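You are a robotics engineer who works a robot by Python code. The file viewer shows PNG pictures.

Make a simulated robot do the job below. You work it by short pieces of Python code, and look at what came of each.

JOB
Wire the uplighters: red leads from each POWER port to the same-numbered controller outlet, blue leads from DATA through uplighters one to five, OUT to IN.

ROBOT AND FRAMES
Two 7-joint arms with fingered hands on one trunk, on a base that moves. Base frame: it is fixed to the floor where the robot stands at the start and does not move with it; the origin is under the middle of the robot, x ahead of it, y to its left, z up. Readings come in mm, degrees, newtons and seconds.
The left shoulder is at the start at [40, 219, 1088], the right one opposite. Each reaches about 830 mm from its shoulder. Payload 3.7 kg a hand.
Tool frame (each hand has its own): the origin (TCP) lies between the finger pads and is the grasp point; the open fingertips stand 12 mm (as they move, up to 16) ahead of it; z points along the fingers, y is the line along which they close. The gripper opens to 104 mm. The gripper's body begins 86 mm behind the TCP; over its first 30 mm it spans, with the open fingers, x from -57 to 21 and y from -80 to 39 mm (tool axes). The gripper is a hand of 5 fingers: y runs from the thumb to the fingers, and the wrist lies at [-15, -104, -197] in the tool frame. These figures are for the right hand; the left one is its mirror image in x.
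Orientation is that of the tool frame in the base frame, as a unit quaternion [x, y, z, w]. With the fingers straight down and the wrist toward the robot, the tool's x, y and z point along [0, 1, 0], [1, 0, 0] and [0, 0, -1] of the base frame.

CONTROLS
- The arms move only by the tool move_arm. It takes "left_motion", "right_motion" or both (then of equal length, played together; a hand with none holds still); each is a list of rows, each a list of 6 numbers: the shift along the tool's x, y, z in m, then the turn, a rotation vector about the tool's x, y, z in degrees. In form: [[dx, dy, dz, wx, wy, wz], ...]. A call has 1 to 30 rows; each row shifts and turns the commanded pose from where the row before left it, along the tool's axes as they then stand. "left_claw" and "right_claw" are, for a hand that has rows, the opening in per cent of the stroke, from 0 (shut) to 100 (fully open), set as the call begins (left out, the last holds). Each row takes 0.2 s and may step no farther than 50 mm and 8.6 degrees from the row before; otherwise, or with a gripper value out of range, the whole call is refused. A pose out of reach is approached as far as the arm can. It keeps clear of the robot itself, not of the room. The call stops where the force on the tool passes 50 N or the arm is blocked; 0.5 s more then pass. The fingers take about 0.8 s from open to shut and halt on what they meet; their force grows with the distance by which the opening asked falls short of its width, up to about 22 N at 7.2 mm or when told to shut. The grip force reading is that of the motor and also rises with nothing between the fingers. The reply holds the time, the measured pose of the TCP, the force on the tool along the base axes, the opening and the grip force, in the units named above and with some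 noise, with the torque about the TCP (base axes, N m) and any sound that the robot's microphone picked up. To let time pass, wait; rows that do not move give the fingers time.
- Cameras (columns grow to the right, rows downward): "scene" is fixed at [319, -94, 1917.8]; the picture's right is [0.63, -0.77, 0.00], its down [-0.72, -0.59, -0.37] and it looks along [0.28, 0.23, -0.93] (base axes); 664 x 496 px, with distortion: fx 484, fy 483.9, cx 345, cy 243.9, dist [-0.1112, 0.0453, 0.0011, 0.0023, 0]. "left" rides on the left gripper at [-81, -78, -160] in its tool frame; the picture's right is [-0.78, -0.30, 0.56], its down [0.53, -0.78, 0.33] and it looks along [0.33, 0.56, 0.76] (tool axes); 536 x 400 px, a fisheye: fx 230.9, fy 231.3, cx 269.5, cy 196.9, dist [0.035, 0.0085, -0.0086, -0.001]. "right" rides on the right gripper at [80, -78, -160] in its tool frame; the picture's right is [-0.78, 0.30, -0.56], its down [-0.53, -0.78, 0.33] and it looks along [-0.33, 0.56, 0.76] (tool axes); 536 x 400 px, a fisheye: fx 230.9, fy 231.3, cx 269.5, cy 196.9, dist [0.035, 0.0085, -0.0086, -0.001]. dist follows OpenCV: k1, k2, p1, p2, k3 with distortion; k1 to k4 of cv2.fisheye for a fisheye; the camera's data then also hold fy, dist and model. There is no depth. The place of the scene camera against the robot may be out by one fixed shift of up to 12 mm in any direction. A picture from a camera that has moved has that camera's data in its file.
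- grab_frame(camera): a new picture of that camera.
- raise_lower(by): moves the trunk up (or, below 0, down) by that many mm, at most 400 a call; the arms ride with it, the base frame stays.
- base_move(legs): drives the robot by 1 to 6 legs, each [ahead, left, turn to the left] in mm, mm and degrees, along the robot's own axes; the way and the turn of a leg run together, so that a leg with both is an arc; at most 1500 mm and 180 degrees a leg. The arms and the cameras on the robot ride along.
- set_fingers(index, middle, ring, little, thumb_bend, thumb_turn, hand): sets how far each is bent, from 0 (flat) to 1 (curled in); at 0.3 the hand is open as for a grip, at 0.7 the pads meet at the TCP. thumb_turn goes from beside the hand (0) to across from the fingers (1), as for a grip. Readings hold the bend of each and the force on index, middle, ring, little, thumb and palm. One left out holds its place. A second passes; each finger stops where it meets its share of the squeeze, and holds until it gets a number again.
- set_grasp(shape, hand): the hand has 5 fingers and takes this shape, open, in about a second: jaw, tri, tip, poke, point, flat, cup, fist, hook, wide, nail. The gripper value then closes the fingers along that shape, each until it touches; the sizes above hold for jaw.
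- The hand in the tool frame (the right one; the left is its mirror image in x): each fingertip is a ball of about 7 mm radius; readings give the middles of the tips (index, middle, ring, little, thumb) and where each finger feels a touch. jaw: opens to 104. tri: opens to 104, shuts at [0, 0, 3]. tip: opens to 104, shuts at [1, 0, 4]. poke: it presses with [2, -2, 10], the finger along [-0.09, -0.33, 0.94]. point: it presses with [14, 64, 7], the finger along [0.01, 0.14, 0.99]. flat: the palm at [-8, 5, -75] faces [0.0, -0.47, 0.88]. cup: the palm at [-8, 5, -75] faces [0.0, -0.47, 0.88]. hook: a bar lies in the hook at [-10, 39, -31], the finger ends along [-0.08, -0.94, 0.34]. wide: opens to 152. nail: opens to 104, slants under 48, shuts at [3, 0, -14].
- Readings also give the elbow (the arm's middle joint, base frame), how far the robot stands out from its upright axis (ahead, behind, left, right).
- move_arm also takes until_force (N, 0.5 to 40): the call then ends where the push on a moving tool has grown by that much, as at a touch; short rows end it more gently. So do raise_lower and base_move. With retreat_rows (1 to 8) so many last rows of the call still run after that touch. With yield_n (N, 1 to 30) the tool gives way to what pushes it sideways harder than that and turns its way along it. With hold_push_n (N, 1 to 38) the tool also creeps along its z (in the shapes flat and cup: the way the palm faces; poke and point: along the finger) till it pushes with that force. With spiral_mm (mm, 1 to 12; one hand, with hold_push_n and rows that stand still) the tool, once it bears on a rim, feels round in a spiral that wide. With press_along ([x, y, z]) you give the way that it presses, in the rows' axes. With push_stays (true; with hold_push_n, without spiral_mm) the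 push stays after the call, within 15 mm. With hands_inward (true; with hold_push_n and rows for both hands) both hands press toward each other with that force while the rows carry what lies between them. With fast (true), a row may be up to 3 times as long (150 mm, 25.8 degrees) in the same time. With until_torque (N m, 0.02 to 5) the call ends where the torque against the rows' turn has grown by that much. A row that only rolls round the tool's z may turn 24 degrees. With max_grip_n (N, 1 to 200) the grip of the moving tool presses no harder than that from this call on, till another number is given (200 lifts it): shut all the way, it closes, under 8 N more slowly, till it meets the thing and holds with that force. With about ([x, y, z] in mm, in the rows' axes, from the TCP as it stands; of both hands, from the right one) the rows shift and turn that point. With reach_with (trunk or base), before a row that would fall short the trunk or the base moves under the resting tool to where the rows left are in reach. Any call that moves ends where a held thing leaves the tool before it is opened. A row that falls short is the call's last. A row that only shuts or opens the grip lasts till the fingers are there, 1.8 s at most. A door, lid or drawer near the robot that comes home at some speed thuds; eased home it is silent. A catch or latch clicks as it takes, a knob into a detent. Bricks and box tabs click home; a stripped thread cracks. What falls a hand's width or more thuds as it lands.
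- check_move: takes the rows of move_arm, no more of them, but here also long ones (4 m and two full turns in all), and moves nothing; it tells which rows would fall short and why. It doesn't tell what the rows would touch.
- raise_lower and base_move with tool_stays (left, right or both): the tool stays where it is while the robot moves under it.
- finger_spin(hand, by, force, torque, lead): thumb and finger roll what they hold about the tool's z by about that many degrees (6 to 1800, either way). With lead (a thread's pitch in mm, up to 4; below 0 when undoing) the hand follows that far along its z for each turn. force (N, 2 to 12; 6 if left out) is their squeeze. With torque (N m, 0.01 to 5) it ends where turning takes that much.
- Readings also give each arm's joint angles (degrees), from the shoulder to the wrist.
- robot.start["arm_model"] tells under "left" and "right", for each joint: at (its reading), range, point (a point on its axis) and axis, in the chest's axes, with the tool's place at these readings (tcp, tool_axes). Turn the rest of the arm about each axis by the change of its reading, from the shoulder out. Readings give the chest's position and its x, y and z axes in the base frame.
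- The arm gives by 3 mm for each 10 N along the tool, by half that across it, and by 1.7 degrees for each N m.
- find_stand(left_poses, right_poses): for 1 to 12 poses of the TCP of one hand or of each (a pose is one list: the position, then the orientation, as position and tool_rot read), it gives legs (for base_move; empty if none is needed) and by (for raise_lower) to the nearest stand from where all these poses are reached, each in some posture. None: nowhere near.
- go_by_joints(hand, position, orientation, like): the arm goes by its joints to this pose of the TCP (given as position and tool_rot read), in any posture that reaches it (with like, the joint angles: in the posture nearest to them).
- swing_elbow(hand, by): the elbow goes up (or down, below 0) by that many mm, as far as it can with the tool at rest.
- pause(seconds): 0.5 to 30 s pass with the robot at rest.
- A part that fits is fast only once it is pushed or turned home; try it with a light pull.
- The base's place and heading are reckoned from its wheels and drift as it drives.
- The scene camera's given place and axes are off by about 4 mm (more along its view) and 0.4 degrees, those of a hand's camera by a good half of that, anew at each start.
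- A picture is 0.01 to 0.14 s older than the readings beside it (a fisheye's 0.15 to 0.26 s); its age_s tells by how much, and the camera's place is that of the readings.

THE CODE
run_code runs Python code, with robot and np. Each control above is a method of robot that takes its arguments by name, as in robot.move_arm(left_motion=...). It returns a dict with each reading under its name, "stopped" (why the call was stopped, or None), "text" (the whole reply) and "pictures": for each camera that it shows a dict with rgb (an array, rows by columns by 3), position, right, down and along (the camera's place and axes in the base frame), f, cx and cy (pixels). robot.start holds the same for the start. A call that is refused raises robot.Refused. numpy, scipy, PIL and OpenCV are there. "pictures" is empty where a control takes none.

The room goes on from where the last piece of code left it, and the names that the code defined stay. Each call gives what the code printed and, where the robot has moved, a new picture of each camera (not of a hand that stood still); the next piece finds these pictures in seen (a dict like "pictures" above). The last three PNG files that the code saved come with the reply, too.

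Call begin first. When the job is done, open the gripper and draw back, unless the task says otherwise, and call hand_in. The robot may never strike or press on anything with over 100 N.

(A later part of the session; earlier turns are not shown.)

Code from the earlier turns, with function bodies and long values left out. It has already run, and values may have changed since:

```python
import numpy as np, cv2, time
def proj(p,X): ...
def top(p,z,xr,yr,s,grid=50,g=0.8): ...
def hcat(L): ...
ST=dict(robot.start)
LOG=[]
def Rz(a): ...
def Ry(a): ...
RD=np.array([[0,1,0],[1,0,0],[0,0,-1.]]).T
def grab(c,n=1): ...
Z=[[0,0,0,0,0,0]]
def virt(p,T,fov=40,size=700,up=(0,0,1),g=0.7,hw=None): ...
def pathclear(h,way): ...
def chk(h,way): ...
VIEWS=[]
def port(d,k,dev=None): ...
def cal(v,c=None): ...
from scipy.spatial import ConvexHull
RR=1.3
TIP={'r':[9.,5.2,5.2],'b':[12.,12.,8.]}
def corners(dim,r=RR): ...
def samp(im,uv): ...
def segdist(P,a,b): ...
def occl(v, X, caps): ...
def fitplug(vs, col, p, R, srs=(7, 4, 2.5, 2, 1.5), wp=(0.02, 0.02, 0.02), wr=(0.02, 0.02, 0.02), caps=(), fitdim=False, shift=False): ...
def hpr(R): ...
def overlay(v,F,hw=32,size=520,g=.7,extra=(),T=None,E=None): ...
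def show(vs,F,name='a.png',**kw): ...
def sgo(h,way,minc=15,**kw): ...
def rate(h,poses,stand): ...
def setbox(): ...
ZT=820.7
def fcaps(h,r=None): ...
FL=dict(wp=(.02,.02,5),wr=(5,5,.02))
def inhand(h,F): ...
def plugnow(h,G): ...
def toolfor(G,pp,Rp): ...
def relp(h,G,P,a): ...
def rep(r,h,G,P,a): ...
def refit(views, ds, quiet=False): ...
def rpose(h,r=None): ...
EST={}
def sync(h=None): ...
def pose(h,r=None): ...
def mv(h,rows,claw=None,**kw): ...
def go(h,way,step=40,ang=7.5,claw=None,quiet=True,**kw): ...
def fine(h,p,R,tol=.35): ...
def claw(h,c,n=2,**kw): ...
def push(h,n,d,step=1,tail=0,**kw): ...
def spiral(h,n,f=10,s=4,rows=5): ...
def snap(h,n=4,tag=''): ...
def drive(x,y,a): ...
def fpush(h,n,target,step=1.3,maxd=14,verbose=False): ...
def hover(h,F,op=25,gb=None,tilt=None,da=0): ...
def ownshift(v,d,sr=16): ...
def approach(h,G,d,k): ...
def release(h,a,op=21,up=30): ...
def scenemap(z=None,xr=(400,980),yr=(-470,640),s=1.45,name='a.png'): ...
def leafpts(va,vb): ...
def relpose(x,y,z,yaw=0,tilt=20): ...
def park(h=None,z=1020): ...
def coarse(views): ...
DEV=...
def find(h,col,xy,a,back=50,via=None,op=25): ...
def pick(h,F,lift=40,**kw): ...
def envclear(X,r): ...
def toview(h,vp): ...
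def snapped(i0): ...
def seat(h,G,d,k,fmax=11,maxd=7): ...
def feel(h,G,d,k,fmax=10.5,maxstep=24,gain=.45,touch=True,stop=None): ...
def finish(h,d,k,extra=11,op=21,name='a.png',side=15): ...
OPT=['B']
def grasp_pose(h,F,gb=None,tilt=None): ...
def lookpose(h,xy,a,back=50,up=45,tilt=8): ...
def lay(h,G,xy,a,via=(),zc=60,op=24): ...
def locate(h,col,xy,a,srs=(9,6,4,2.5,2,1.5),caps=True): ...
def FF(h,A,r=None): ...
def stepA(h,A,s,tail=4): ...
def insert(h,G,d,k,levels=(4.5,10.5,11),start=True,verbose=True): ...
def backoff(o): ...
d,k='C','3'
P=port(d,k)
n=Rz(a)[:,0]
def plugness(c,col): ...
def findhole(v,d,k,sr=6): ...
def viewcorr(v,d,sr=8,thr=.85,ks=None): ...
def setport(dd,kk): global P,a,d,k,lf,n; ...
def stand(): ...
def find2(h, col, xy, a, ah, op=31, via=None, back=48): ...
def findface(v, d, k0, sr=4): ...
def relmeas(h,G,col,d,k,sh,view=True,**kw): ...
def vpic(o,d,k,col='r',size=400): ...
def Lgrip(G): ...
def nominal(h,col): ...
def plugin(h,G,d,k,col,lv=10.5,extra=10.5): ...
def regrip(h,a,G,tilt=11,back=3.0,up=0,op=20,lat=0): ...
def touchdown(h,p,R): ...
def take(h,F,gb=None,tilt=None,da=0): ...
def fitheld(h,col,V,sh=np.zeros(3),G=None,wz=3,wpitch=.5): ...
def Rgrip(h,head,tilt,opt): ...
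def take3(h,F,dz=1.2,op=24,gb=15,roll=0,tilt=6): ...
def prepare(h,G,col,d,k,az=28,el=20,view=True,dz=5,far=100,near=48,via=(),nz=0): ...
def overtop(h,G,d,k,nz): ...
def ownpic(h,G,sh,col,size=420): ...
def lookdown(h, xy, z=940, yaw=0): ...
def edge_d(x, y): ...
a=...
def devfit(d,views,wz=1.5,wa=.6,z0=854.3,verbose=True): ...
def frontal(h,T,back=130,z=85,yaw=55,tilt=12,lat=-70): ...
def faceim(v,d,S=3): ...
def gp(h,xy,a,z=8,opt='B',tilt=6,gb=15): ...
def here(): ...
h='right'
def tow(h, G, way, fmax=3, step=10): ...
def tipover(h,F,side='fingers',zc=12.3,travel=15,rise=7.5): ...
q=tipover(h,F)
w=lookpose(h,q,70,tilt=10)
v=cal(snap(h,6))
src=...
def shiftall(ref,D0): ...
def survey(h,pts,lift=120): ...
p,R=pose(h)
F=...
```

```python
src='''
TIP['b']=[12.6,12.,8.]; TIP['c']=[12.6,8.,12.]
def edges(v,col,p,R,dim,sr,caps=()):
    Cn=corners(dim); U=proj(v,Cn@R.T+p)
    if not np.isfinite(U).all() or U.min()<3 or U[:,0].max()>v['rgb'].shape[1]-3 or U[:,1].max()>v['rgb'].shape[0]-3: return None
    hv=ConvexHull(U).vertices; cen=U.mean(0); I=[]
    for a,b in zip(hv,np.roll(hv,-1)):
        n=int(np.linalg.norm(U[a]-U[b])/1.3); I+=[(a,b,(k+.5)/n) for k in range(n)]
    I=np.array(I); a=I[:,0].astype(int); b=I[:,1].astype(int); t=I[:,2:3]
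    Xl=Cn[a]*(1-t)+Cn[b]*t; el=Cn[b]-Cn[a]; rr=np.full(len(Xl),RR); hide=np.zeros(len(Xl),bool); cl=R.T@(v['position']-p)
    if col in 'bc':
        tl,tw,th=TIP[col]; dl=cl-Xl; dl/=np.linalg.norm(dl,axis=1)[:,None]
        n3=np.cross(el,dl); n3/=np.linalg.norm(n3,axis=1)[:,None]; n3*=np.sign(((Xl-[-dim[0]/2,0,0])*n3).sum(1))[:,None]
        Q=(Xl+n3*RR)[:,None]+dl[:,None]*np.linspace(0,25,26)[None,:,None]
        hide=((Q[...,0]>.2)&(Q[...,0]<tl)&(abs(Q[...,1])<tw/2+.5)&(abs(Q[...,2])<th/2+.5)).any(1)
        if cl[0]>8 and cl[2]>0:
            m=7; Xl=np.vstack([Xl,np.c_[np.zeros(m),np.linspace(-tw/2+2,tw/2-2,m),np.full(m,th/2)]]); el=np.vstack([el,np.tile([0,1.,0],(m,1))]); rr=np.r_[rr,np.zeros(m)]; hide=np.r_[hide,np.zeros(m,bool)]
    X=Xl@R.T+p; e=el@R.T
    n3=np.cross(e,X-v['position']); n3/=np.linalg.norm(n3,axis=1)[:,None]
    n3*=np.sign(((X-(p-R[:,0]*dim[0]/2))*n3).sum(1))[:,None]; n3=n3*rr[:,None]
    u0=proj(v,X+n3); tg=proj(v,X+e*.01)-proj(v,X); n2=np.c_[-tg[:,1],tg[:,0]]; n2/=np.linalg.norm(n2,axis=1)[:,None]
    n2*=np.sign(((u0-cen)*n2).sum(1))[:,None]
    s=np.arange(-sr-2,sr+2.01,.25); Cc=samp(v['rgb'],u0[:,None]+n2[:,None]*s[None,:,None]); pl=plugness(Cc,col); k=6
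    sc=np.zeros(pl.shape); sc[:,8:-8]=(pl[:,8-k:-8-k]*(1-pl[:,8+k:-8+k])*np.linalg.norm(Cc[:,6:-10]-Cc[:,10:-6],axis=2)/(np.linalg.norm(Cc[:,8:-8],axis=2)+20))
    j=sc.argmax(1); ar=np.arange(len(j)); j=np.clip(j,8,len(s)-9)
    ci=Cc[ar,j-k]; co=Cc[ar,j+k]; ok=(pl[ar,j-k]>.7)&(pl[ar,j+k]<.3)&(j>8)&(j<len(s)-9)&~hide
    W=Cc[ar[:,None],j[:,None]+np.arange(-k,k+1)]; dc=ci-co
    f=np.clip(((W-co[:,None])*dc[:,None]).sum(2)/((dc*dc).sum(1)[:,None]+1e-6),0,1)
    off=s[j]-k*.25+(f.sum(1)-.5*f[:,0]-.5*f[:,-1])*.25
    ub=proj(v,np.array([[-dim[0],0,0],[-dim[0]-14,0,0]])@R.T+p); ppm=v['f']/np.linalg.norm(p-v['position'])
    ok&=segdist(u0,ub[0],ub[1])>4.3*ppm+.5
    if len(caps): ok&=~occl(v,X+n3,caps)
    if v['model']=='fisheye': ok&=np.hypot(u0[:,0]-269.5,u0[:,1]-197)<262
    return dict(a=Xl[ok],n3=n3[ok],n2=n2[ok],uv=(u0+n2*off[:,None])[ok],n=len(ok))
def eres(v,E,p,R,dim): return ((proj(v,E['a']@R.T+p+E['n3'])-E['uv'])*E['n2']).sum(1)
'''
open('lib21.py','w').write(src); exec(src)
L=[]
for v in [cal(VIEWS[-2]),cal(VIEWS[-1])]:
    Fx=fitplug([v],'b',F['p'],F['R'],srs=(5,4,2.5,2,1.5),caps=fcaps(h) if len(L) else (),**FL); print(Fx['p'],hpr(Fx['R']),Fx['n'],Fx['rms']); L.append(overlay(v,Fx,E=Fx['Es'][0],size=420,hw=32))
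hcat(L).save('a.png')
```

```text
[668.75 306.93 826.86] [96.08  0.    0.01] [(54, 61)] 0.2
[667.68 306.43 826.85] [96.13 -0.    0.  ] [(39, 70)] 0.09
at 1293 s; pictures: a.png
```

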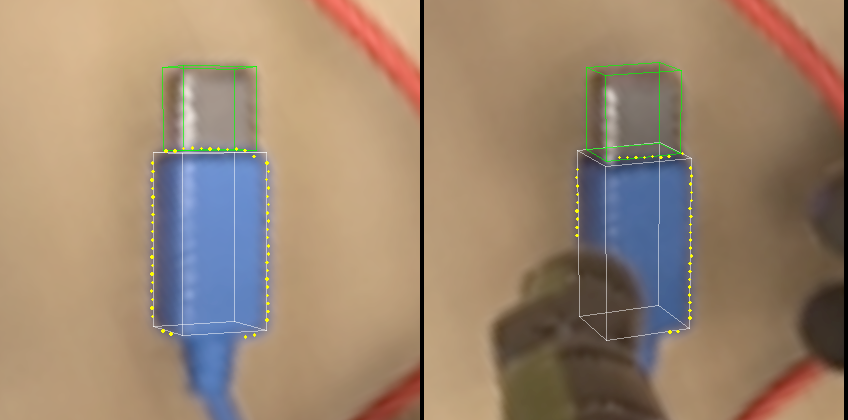

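```python
F['p']=np.array([668.0,306.6,826.85])
G=pick(h,F,lift=45)
v=cal(snap(h,6)); F2=fitheld(h,'b',[v],G=G); G=inhand(h,F2); print(Lgrip(G),hpr(F2['R'])); overlay(v,F2,E=F2['Es'][0],size=420).save('b.png')
tow(h,G,[(730,275,70,60),(785,190,80,25),(805,90,75,10)],fmax=2.5)
scenemap(xr=(520,950),yr=(-150,620),s=1.6)
```

```text
touch z 833.8 aim 832.7 [0.0, 0.0, 0.0, 0.0, 0.2, 0.1]
grip w 9.7 [10.8, 10.5, 0.0, 0.0, 21.3, 0.0] [[9.3, 6.6, 3.3], [-10.4, 6.1, 4.7], None, None, [0.3, -8.9, 3.0]]
lifted [10.7, 10.0, 0.1, 0.0, 20.7, 0.0] [0.0, 0.5, -0.3]
  scores [(25, -2.8), (25, -2.6), (24, -2.5), (24, -2.6)]
13.7 [93.28 -0.39 -0.2 ]
at [730. 275. 890.] F [ 0.1   0.27 -0.09] [10.1, 10.5, 0.0, 0.0, 20.7, 0.1] None
at [785. 190. 900.] F [ 0.03 -0.08  0.19] [9.4, 11.0, 0.0, 0.0, 20.3, 0.0] None
at [805.  90. 895.] F [ 0.18  0.11 -0.26] [11.2, 8.0, 0.0, 0.0, 19.3, 0.0] None
at 1320 s; pictures: scene, right, b.png, a.png
```

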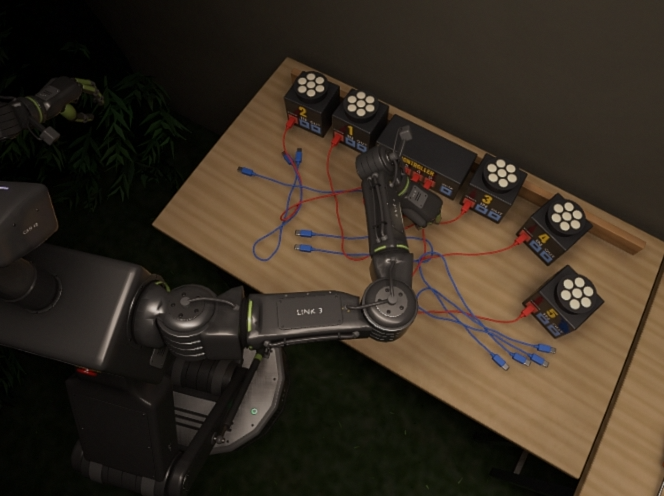

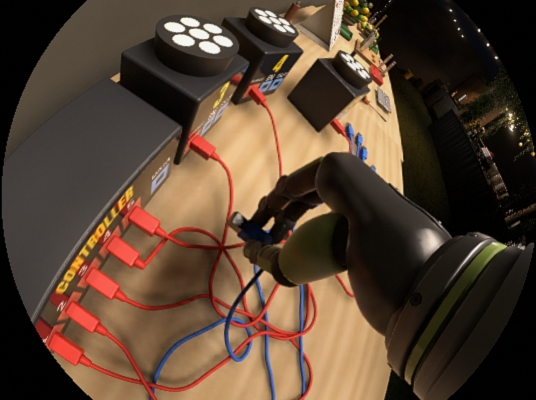

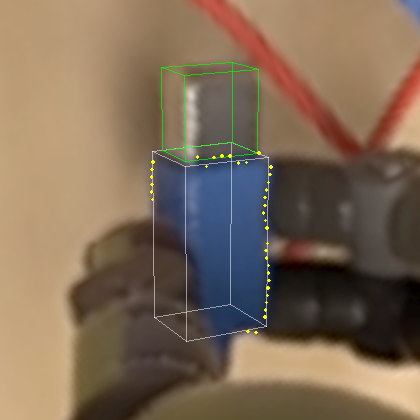

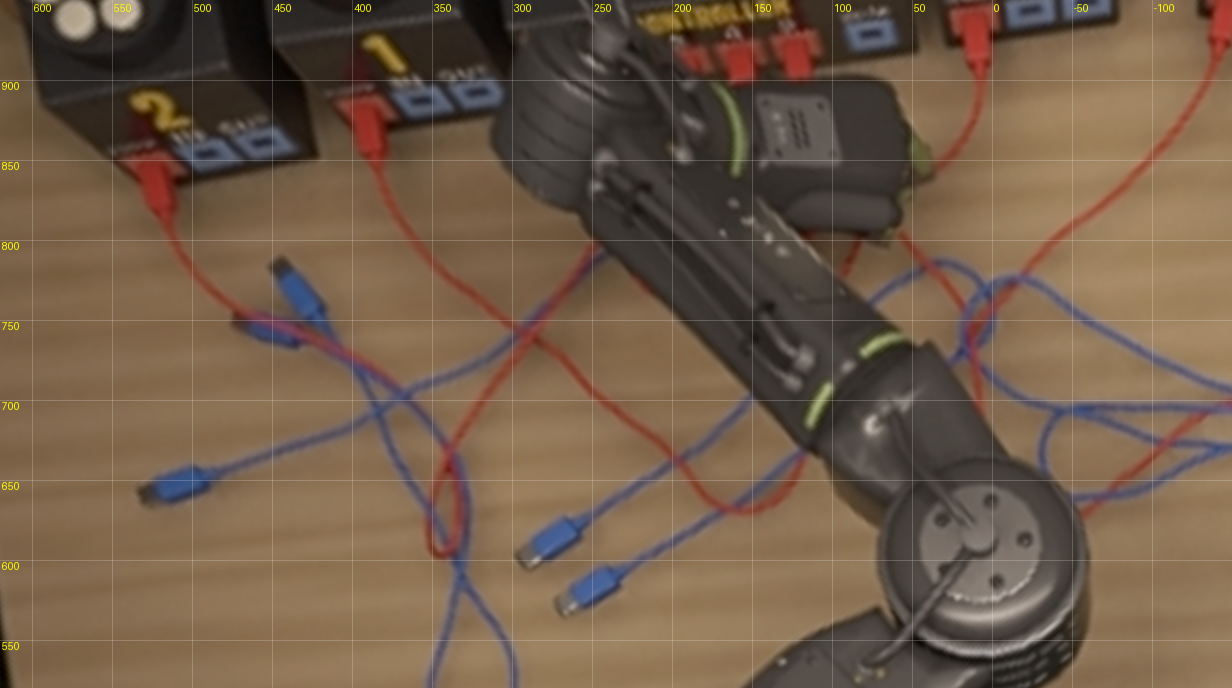

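```python
setport('3','I')
ok=tow(h,G,[(815,30,60,9),(*(P-n*100)[:2],44,a)],fmax=2.5)
if ok:
    G,sh=prepare(h,G,'b','3','I',view=False,nz=0,dz=10,near=45)
    v=cal(snap(h,8)); v['position']=v['position']+sh; faceim(v,'3',4).save('b.png'); print(sh)
```

```text
at [814.  30. 881.] F [ 0.43 -0.09 -0.28] [8.8, 11.5, 0.0, 0.0, 20.4, 0.0] None
at [819. -25. 865.] F [ 0.04  0.23 -0.13] [11.2, 8.7, 0.0, 0.1, 20.4, 0.0] None
  cam shift [0.87 0.85 0.27] [('I', 0.91), ('O', 0.89)] res 0.06
F [-0.06  0.31 -0.25] [11.1, 9.0, 0.0, 0.1, 20.3, 0.0]
  scores [(15, -0.1), (14, -0.8), (14, -0.2), (12, 4.5)]
own d [ 2.15 -0.76 -0.03] [-0.23 -0.1  -0.1 ] [(20, 75)]
  scores [(6, 0.4), (5, 3.0), (5, -3.2), (4, -8.0)]
hpr [ 0.43 -0.05  0.03] [(10, 75)] 0.37 REL [-45.34   0.48  -0.28]
grip length 15.3 F [0.02 0.31 0.1 ]
[0.82 0.95 0.4 ]
at 1333 s; pictures: scene, right, a.png, b.png
```

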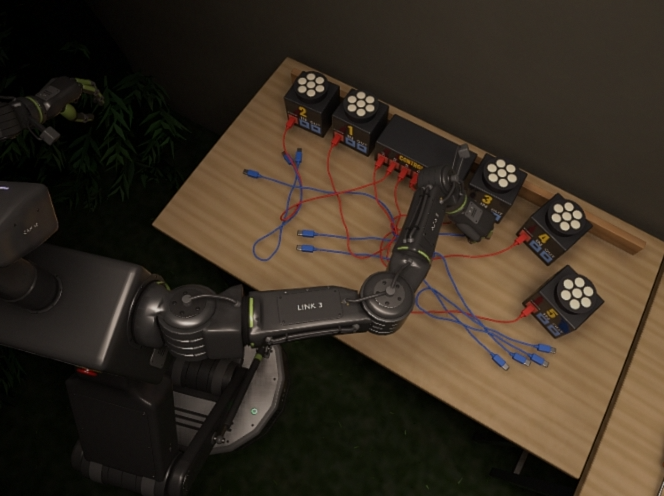

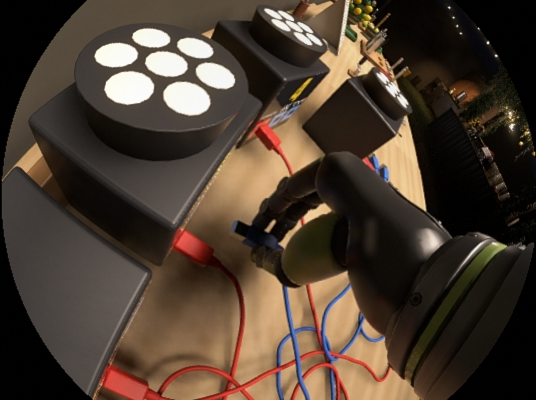

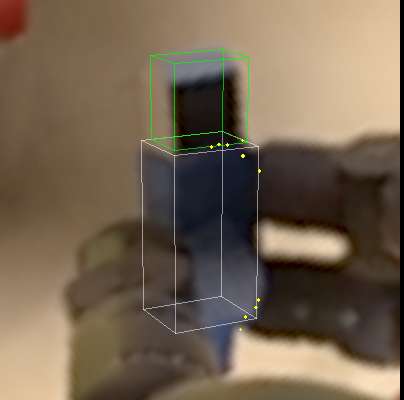

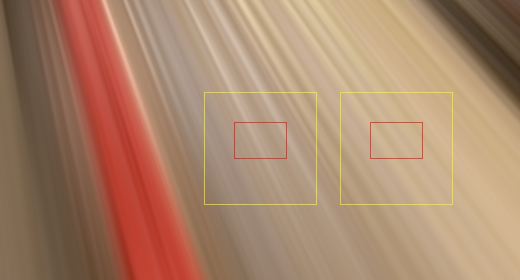

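```python
ok=insert(h,G,d,k,levels=(4.5,9.5))
v=cal(snap(h,8)); v['position']=v['position']+sh; overlay(v,dict(p=P,R=Rz(a),col='b'),size=520,hw=40,g=.5).save('a.png')
```

```text
-13.4:(0.1 0.2 0.2) -12.1:(-1.6 0.2 0.4) -10.8:(-2.8 0.7 0.8) -10.0:(-4.3 0.5 0.3) -9.2:(-5.7 0.3 0.8) RELAX -11.9:(-3.4 0.2 0.9) -13.4:(-1.1 0.4 0.1) -13.8:(0.1 0.2 0.0) 
 -12.5:(-0.4 0.2 0.2) -11.2:(-0.9 -0.6 -0.7) -9.9:(-2.6 -1.1 -0.4) -8.6:(-2.9 -1.3 -0.3) -7.3:(-4.3 -0.2 -0.5) -6.0:(-3.3 -0.5 -0.5) -4.7:(-4.8 0.1 -0.6) -3.4:(-6.6 0.7 -0.8) -2.1:(-8.1 0.2 -0.4) -1.3:(-9.2 -0.2 -0.2) -0.5:(-10.3 -0.0 -0.4)
snap [] [11.6, 10.0, 0.1, 0.1, 22.3, 0.0] T [-0.02  0.07 -0.01]
at 1359 s; pictures: scene, right, a.png
```

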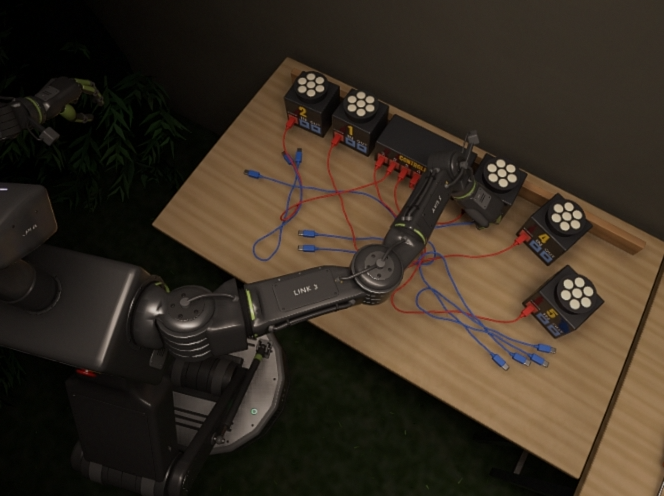

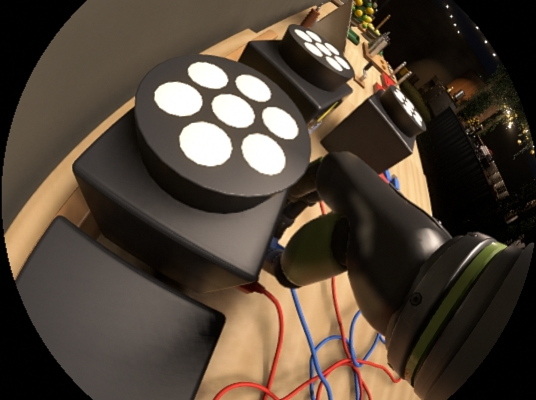

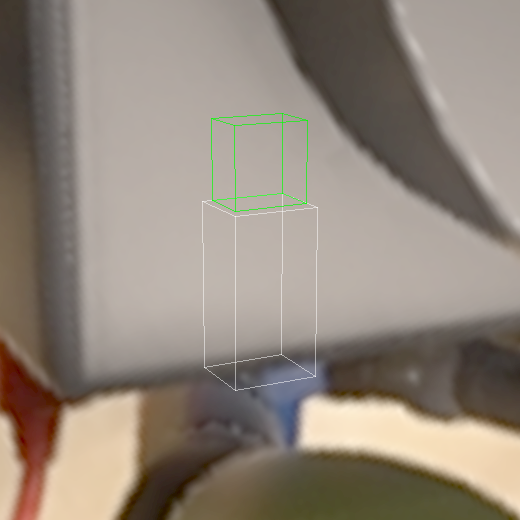

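```python
A=Rz(a)
r,dd,f=fpush(h,n,-1.0,verbose=True); print(relp(h,G,P,a),FF(h,A),A.T@np.array(ST[h+'_torque']),ST[h+'_finger forces'],ST[h+'_touch'])
ok=insert(h,G,d,k,levels=(3,12),start=False)
print(relp(h,G,P,a),ST[h+'_touch'])
```

```text
[(-11.3), (2.6, (-8.2)), (5.2, (-3.2)), (6.2, (0.1))]
[-8.1  -0.64  0.04] [ 2.01  2.09 -0.72] [0.01 0.02 0.03] [10.4, 7.9, 0.0, 0.1, 20.0, 0.0] [[7.6, 7.0, 3.3], [-8.9, 5.7, 4.0], None, None, [1.1, -8.6, 3.0]]
-6.8:(-0.6 1.2 -1.0) -6.0:(-2.6 1.4 -1.1) -5.2:(-4.7 1.8 -1.2) RELAX -7.4:(-0.1 -0.7 -0.7) -7.4,-1.1,-0.5:(0.3 -0.6 -0.7) -7.4,-1.6,-1.0:(0.0 -0.1 0.2) 
 -6.1:(-2.6 0.5 -0.7) -4.8:(-4.6 1.4 -0.3) -3.5:(-6.0 1.0 -0.3) -2.2:(-7.5 1.8 0.0) -0.9:(-9.7 2.0 -0.4) -0.1:(-10.7 1.9 -0.6) 0.7:(-12.0 2.0 -0.3) 1.5:(-13.0 3.1 -0.4)
snap [] [10.1, 8.1, 0.0, 0.1, 22.7, 0.0] T [0.02 0.06 0.02]
[-0.31 -1.41 -0.27] [[7.1, 6.4, 3.4], [-10.1, 6.7, 3.3], None, None, [-0.6, -9.0, 2.8]]
at 1381 s; pictures: scene
```

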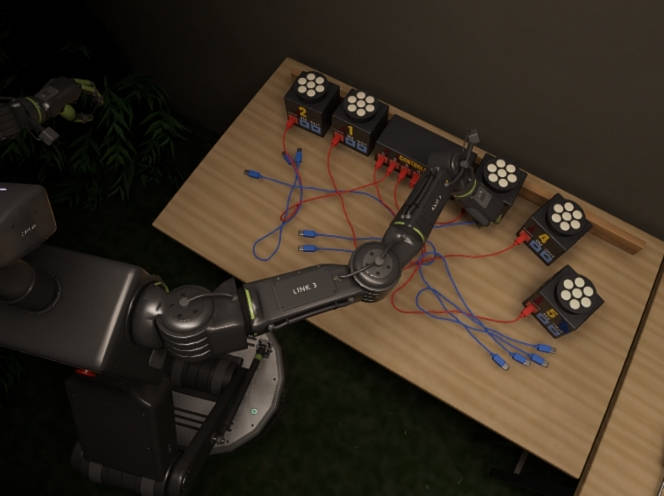

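```python
def relax(h,A,tol=.6):
    f=FF(h,A)
    for i in range(8):
        if np.abs(f).max()<tol: break
        f=stepA(h,A,np.clip(f*[.55,.5,.5],-2.5,2.5))
    return f
print(relax(h,A),relp(h,G,P,a))
pin=pose(h)
r=claw(h,20,3); print('open',r[h+'_finger forces'],A.T@r[h+'_mean force'])
p,R=pose(h); go(h,[(p+[0,0,30]-n*4,R)],step=5)
w=(P-n*78-A[:,1]*15+[0,0,38],Rgrip(h,a,12,'B')); sgo(h,[w],minc=0); v1=cal(snap(h,8))
w=(P-n*75-A[:,1]*50+[0,0,50],Rz(-35+a)@Ry(-12)@RD); sgo(h,[w],minc=0); v2=cal(snap(h,8))
hcat([overlay(v,dict(p=P,R=Rz(a),col='b'),size=600,hw=45,g=.6) for v in (v1,v2)]).save('a.png')
```

```text
[-0.13 -0.3   0.31] [-7.59  1.48 -0.31]
open [0.0, 0.1, 0.0, 0.0, 1.2, 0.0] [ 0.43 -0.41  0.24]
at 1393 s; pictures: scene, right, a.png
```

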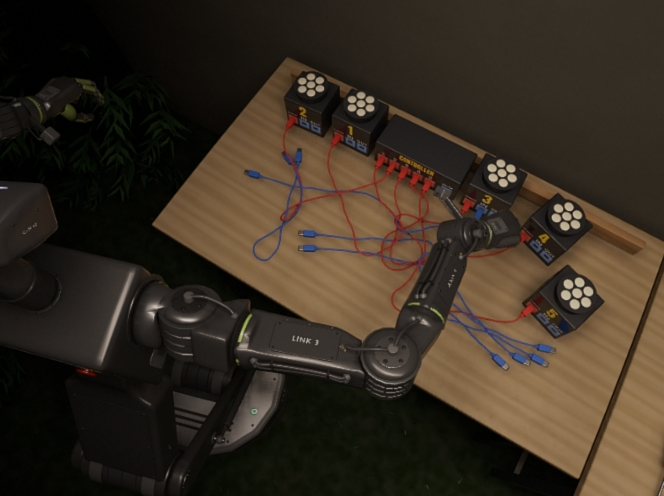

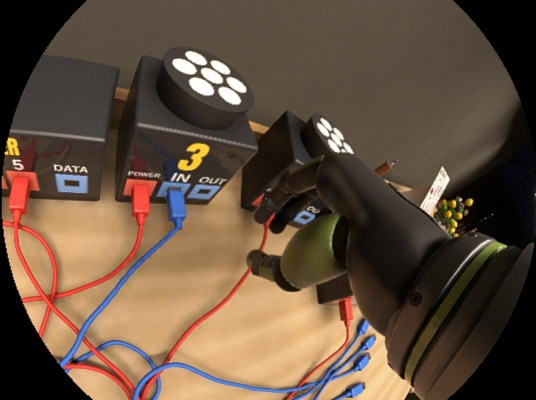

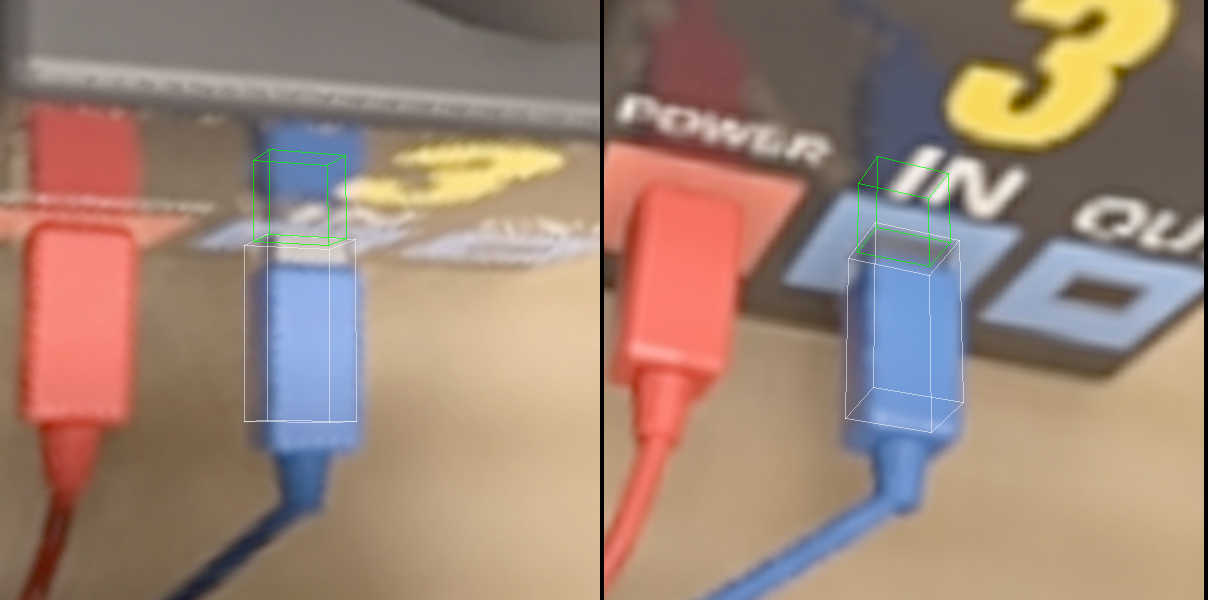

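```python
idx=[i for i,l in enumerate(LOG) if 'heard' in l]
for i in idx[-6:]:
    l=LOG[i]; hh='left' if abs(LOG[i-1].get('left_contact_force',[0])[0])>abs(LOG[i-1].get('right_contact_force',[0])[0]) else 'right'
    s=[]
    for j in range(i-9,i+4):
        m=LOG[j]
        if hh+'_mean force' in m: s.append('%s%.1f:%.1f'%('*' if j==i else '',m[hh+'_position'][0]-l[hh+'_position'][0],m[hh+'_mean force'][0]))
    print(l['time'],hh,l['heard'],' '.join(s))
w=(P-n*70-A[:,1]*75+[0,0,35],Rz(-35+a)@Ry(-32)@RD); print(pathclear(h,[w]),chk(h,[w])[:200])
```

```text
606.8 right snap -8.6:0.5 -8.4:-0.7 -7.0:-2.5 -6.0:-5.5 -7.8:-6.7 -5.5:-6.4 -5.7:-8.5 -4.3:-9.2 -0.5:-8.7 *0.0:-8.1 0.0:-8.1 0.8:-8.1 1.0:-9.8
678.2 right snap -2.8:-5.1 -3.6:1.0 -3.2:2.5 -3.2:3.6 -3.6:2.1 -4.7:-0.8 -2.8:-3.3 -2.0:-4.9 -2.3:-7.0 *0.0:-8.4 0.8:-7.4 1.0:-6.5 1.1:-9.2
770.6 right snap -1.4:-0.5 -6.0:0.8 -6.0:1.6 -5.4:-1.6 -5.1:-3.3 -5.6:-6.0 -5.3:-8.4 -2.8:-10.1 *0.0:-8.1 -0.1:-7.5 0.1:-8.0 -0.3:-10.0
960.1 right snap -6.9:-0.3 -6.9:-0.6 -5.4:-0.3 -5.3:-4.0 -4.7:-6.2 -2.9:-5.5 -2.7:-8.0 -2.4:-9.9 *0.0:-7.7 0.0:-7.5 -0.6:-7.0 2.4:-5.0
1042.9 right snap -4.6:0.9 -4.2:-2.8 -4.0:-4.8 -3.8:-6.5 -2.4:-8.0 -1.9:-9.3 -2.0:-9.6 -2.0:-9.9 -1.8:-10.2 *0.0:-8.0 0.1:-7.2 0.9:-8.7 1.5:-10.9
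1143.3 right snap -4.0:0.3 -4.1:1.9 -2.5:-1.7 -2.7:-5.0 -2.7:-7.2 -1.9:-9.0 -1.4:-10.5 0.0:-7.7 *0.0:-7.9 0.1:-7.5 0.7:-8.8 0.9:-9.6
(np.float64(32.7), '3', 3) every row is in reach
right fingertips at the last pose, as now bent (base frame): [[881.0, -94.0, 895.0], [873.0, -110.0, 895.0], [818.0, -101.0, 933.0], [809.0, -109.0, 937.0], [848.0, -88.0, 876.0]
at 1393 s; pictures: scene
```

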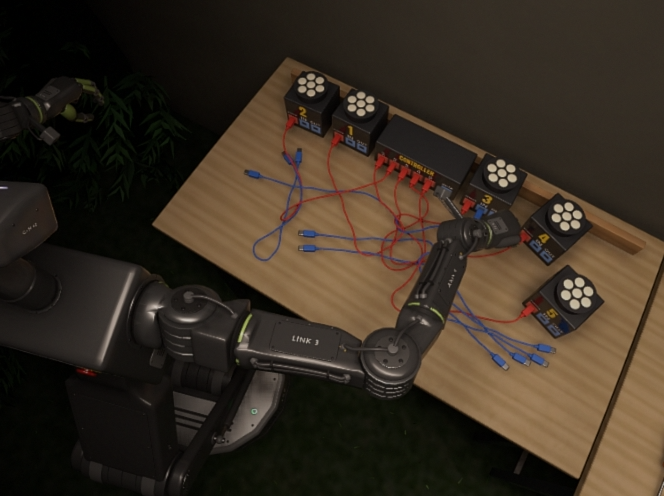

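```python
sgo(h,[w],minc=10); v3=cal(snap(h,12)); print(v3['position'])
w=(P-n*105-A[:,1]*75+[0,0,5],Rz(-35+a)@Ry(-48)@RD); print(pathclear(h,[w]),chk(h,[w])[:200])
virt(v3,P-A[:,1]*10,hw=50,size=800,g=.55).save('a.png')
top(grab('scene',8),ZT+60,(850,1100),(-330,600),1.4,g=.6).save('b.png')
```

```text
[762.16  41.12 981.74]
(np.float64(15.1), 'table', 2) every row is in reach
right fingertips at the last pose, as now bent (base frame): [[844.0, -98.0, 870.0], [836.0, -114.0, 869.0], [774.0, -101.0, 891.0], [764.0, -109.0, 894.0], [817.0, -95.0, 843.0]
at 1394 s; pictures: scene, right, a.png, b.png
```

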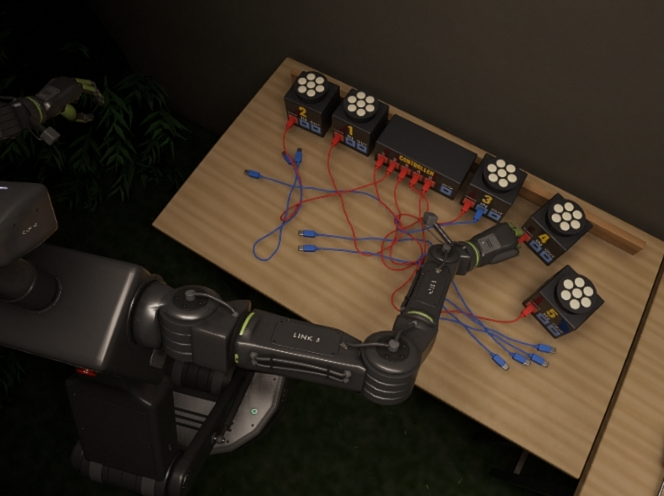

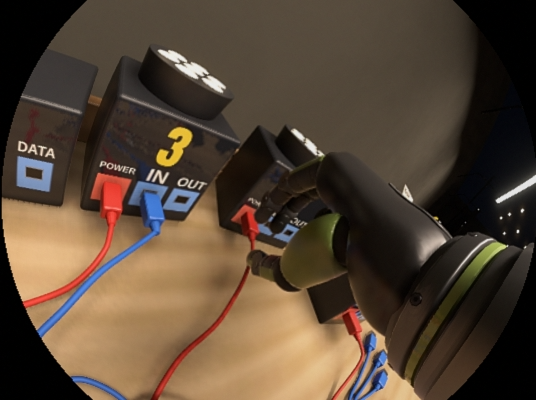

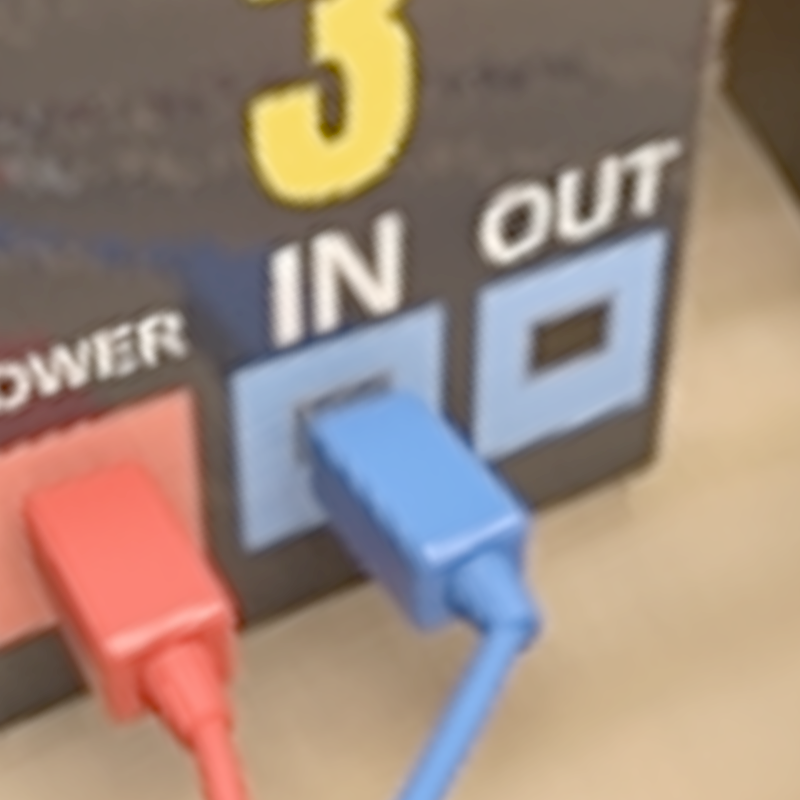

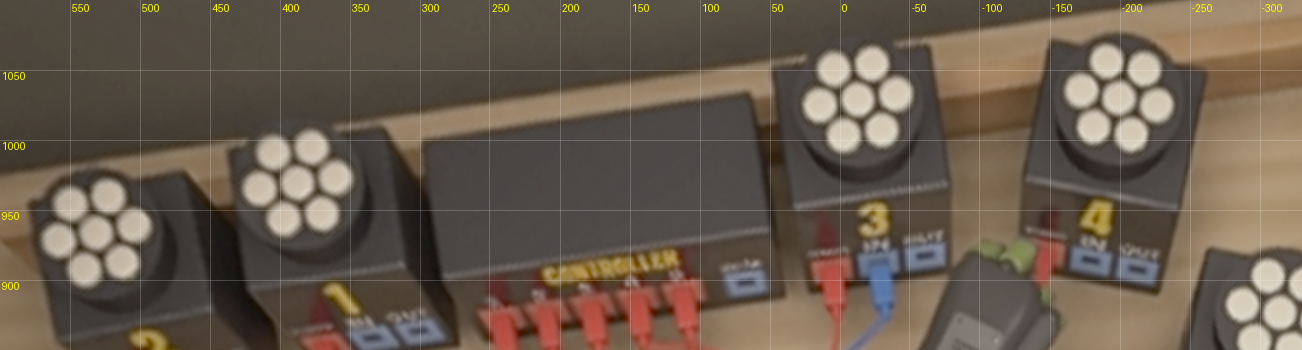

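```python
src='''
def seatfit(V,d,k,col=None,out=0):
    col=col or ('b' if k in 'IOD' else 'r'); a=DEV[d][3]; P=port(d,k)
    F=fitplug(V,col,P-Rz(a)[:,0]*out,Rz(a),srs=(5,4,2.5,2,1.5),wp=(.02,.05,.05 if len(V)>1 else 3),wr=(.3,.15,.1))
    print(d,k,'rel',Rz(a).T@(F['p']-P),'hpr',hpr(F['R'])-[a,0,0],F['n'],F['rms']); return F
'''
open('lib21.py','a').write(src); exec(src)
for V in ([v1],[v2],[v3],[v1,v2,v3]):
    Fr=seatfit(V,'3','P'); Fb=seatfit(V,'3','I',out=4)
show([v1,v2,v3],Fb,size=400)
print([ (l['time'],l['right_position'],l.get('right_mean force')) for l in LOG[-22:] if 'right_mean force' in l][-9:], pin[0], G[0])
```

```text
3 P rel [ 0.08 -1.31  0.05] hpr [-2.71  0.23 -1.57] [(44, 65)] 0.29
3 I rel [-3.85 -0.85  0.07] hpr [ 0.02  0.31 -0.07] [(44, 63)] 0.14
3 P rel [-0.65  0.22  0.03] hpr [-1.6   0.13  0.05] [(29, 63)] 0.33
3 I rel [-5.11  0.15  0.16] hpr [-0.47  0.63  0.7 ] [(39, 60)] 0.15
3 P rel [-0.63 -0.86 -0.03] hpr [ 0.95 -0.15  0.53] [(22, 72)] 0.18
3 I rel [-4.43 -1.07  0.12] hpr [ 0.57  0.49 -0.2 ] [(32, 67)] 0.19
3 P rel [ 0.16 -1.6  -1.3 ] hpr [-3.17 -0.86 -1.81] [(44, 65), (25, 62), (14, 71)] 0.65
3 I rel [-3.86 -0.94 -0.65] hpr [ 1.24 -0.35 -1.25] [(41, 63), (29, 60), (29, 66)] 0.38
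[(1378.3, [898.7, -15.5, 860.6], [-10.87, 0.29, -0.56]), (1379.4, [899.0, -15.3, 860.7], [-12.13, 0.16, -0.33]), (1380.5, [899.5, -16.1, 860.0], [-13.36, 1.12, -0.37]), (1381.4, [899.6, -16.1, 860.0], [-13.21, 1.48, -0.05]), (1382.9, [898.5, -14.5, 860.2], [-7.93, -0.5, -0.48]), (1384.2, [898.4, -13.9, 860.4], [-4.77, 0.37, -0.31]), (1385.6, [896.7, -13.0, 861.4], [-1.94, 0.18, -0.36]), (1386.8, [896.4, -13.0, 860.9], [-0.08, -0.32, 0.31]), (1388.5, [896.4, -13.5, 861.0], [0.49, -0.34, 0.24])] [893.98 -13.56 860.09] [15.98 -1.07  7.73]
at 1394 s; pictures: a.png
```

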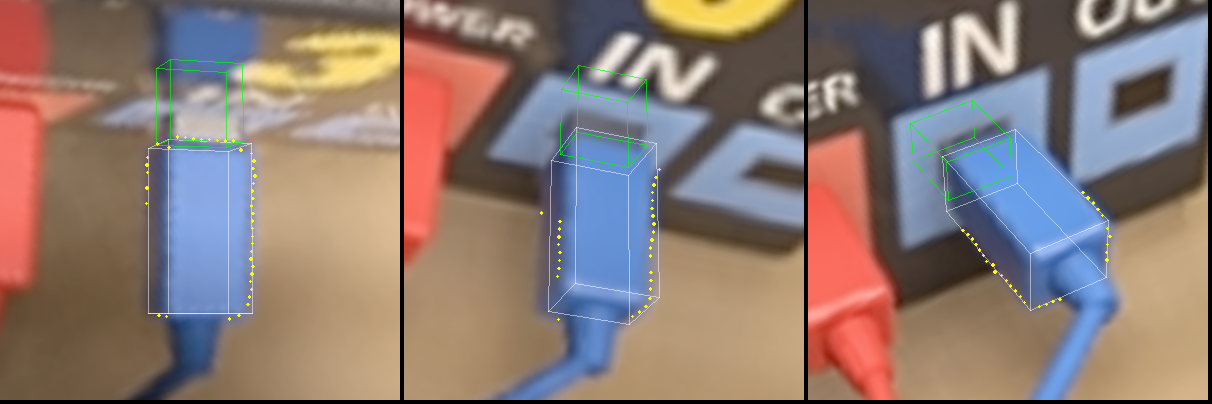

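```python
src='''
def relax(h,A,tol=.6):
    f=FF(h,A)
    for i in range(8):
        if np.abs(f).max()<tol: break
        f=stepA(h,A,np.clip(f*[.55,.5,.5],-2.5,2.5))
    L=[rpose(h)[0]]+[rpose(h,mv(h,Z))[0] for i in range(3)]; EST[h][0]=np.mean(L,0)
    return f
def gripseated(h,pf,a,gb=16,tilt=10,op=20):
    A=Rz(a); R=Rgrip(h,a,tilt,'B'); p=pf-A[:,0]*gb+[0,0,1.5]-R@[0,-.5,3.5]; up=np.array([0,0,1.])
    claw(h,op,1); sgo(h,[(p-A[:,0]*35+up*40,R),(p-A[:,0]*3+up*22,R)],minc=-3,step=15); fine(h,p-A[:,0]*3+up*22,R)
    r=go(h,[(p,R)],step=2,until_force=4); print('down',(pose(h)[0]-p).round(1),r[h+'_finger forces'],r['stopped'])
    r=claw(h,0,5); print('grip',r[h+'_finger forces'],r[h+'_touch'],A.T@r[h+'_mean force'])
    pp,RR=pose(h); return RR.T@(pf-pp),RR.T@A
def press(h,A,fmax,maxd=16,after=True):
    i0=len(LOG); f=FF(h,A); x=0; out=[]
    while f[0]>-fmax and x<maxd and not snapped(i0):
        s=float(np.clip((fmax+f[0])*.35,.7,2)); f=stepA(h,A,[s,0,0]); x+=s; out.append('%.1f:(%.1f %.1f %.1f)'%(x,*f))
    print(' '.join(out)); print('snap',snapped(i0),ST[h+'_finger forces'],'T',A.T@np.array(ST[h+'_torque'])); return bool(snapped(i0))
'''
open('lib21.py','a').write(src); exec(src)
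sgo(h,[(P-n*85-A[:,1]*30+[0,0,50],Rgrip(h,a+25,10,'B'))],minc=5)
G=gripseated(h,P+A@[-4,-.6,0],a)
print(relax(h,A))
ok=press(h,A,18)
```

```text
down [ 0.2 -0.2 -0.3] [0.0, 0.0, 0.1, 0.0, 0.9, 0.1] None
grip [8.5, 11.2, 0.0, 0.0, 20.6, 0.0] [[7.5, 6.0, 3.5], [-7.7, 6.5, 3.9], None, None, [-0.9, -9.0, 2.7]] [0.1  0.25 0.32]
[0.74 2.24 0.2 ]
   !! heard: snap
2.0:(-2.8 2.1 0.0) 4.0:(-6.7 2.5 -0.0) 6.0:(-6.8 3.2 0.2) 8.0:(-10.1 3.8 -0.2) 10.0:(-11.3 4.0 0.4) 12.0:(-11.3 2.7 0.1)
snap [(1425.4, 'snap')] [13.4, 12.6, 0.0, 0.1, 23.3, 0.0] T [ 0.03 -0.07  0.  ]
at 1425 s; pictures: scene, right
```

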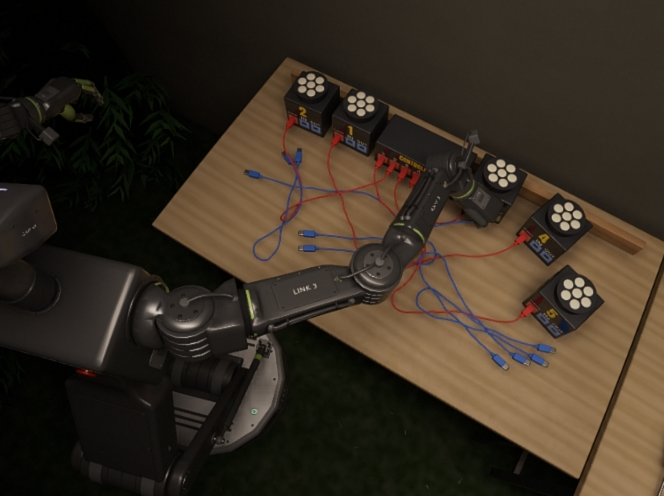

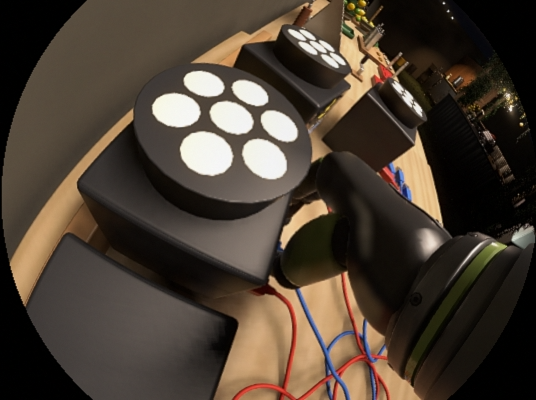

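```python
v=finish(h,d,k,extra=14,op=20)
Fr=seatfit([v],'3','P'); Fb=seatfit([v],'3','I'); devfit('3',[VIEWS[-1]]+[x for x in here()[-1:]],verbose=True) if False else None
scenemap(xr=(520,950),yr=(-150,620),s=1.6,name='b.png')
```

```text
[(-12.1), (0.9, (-13.8))]
open [2.7, 0.0, 0.0, 0.1, 2.2, 0.0] [-0.3  -0.28  1.07]
3 P rel [-2.77  0.99 -0.1 ] hpr [-3.21 -0.36 -1.73] [(44, 66)] 0.28
3 I rel [3.89 1.02 0.14] hpr [-3.59  0.57  0.11] [(26, 63)] 0.23
at 1436 s; pictures: scene, right, a.png, b.png
```

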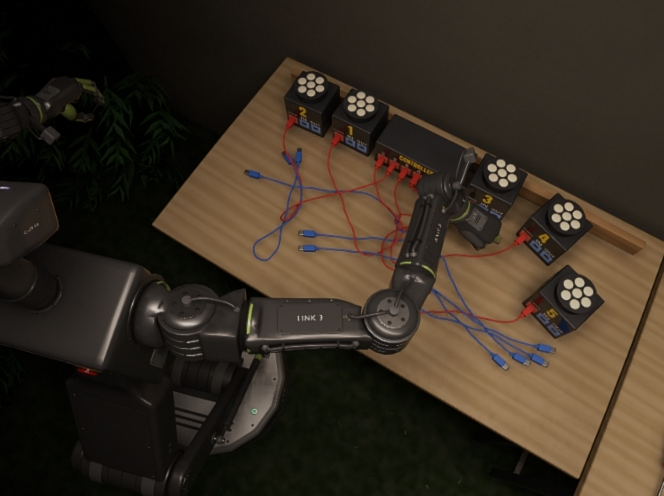

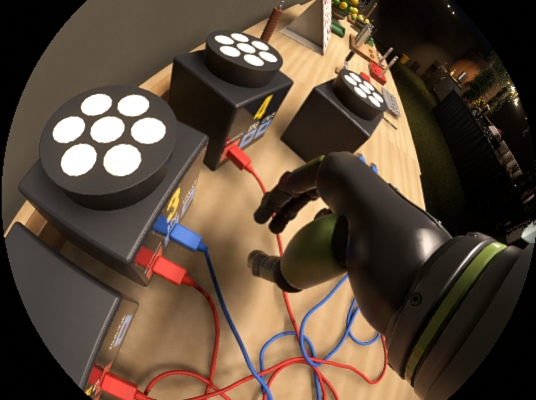

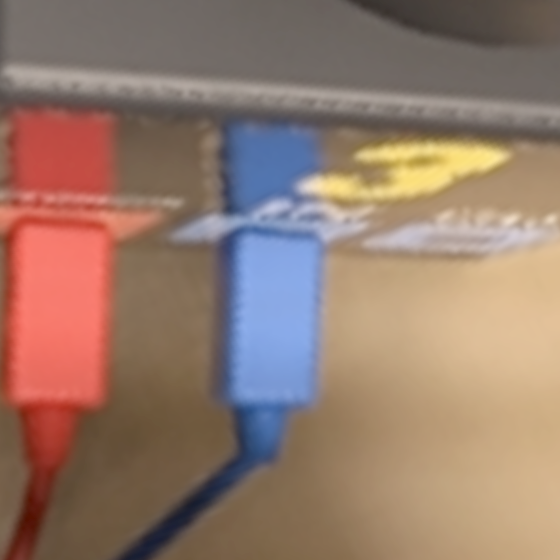

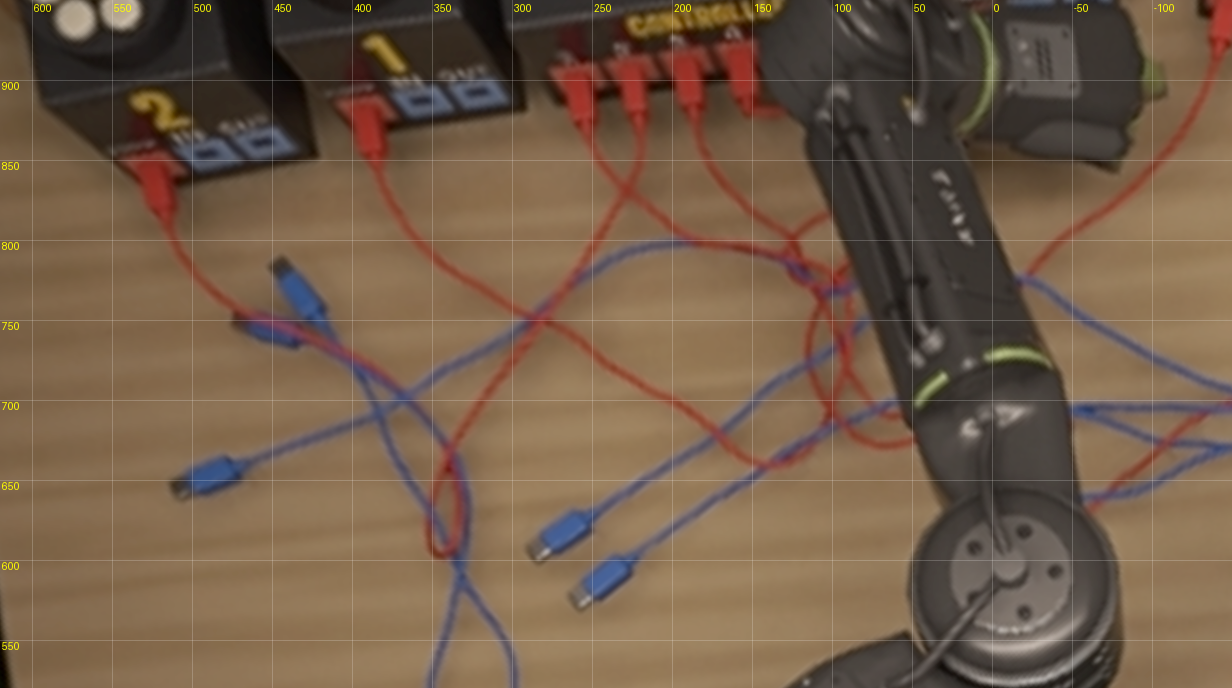

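```python
w=(P-n*130-A[:,1]*55+[0,0,50],Rz(-35+a)@Ry(-12)@RD); sgo(h,[w],minc=5); snap(h,6)
devfit('3',VIEWS[-2:],wa=.2)
s=stand(); print(s)
PK=[gp('right',(603,293),125),gp('right',(575,268),125),lookpose(h,(575,268),125,tilt=10),(lookpose(h,(575,268),125,tilt=10)[0]+[0,0,50],lookpose(h,(575,268),125,tilt=10)[1])]
for z in(1150,1230): print(z,rate(h,PK,(*s[:3],z)),rate(h,PK,(120,460,29,z)))
sgo(h,[(np.array([760,20,ZT+130.]),Rgrip(h,55,2,'B')),(np.array([725,70,ZT+85.]),Rgrip(h,60,0,'B'))]); vb=cal(snap(h,6))
top(vb,ZT+8,(560,880),(20,340),3.2,g=.7).save('a.png')
```

```text
3 1 [918.74 -10.32 854.3    8.71] rms 0.0 [-0.  0.]
(151.4, 393.1, 27.0, 1151.7)
1150 [12, 7, 12, 9] [20, 17, 23, 21]
1230 [21, 17, 20, 14] [29, 26, 30, 25]
at 1441 s; pictures: scene, right, a.png
```

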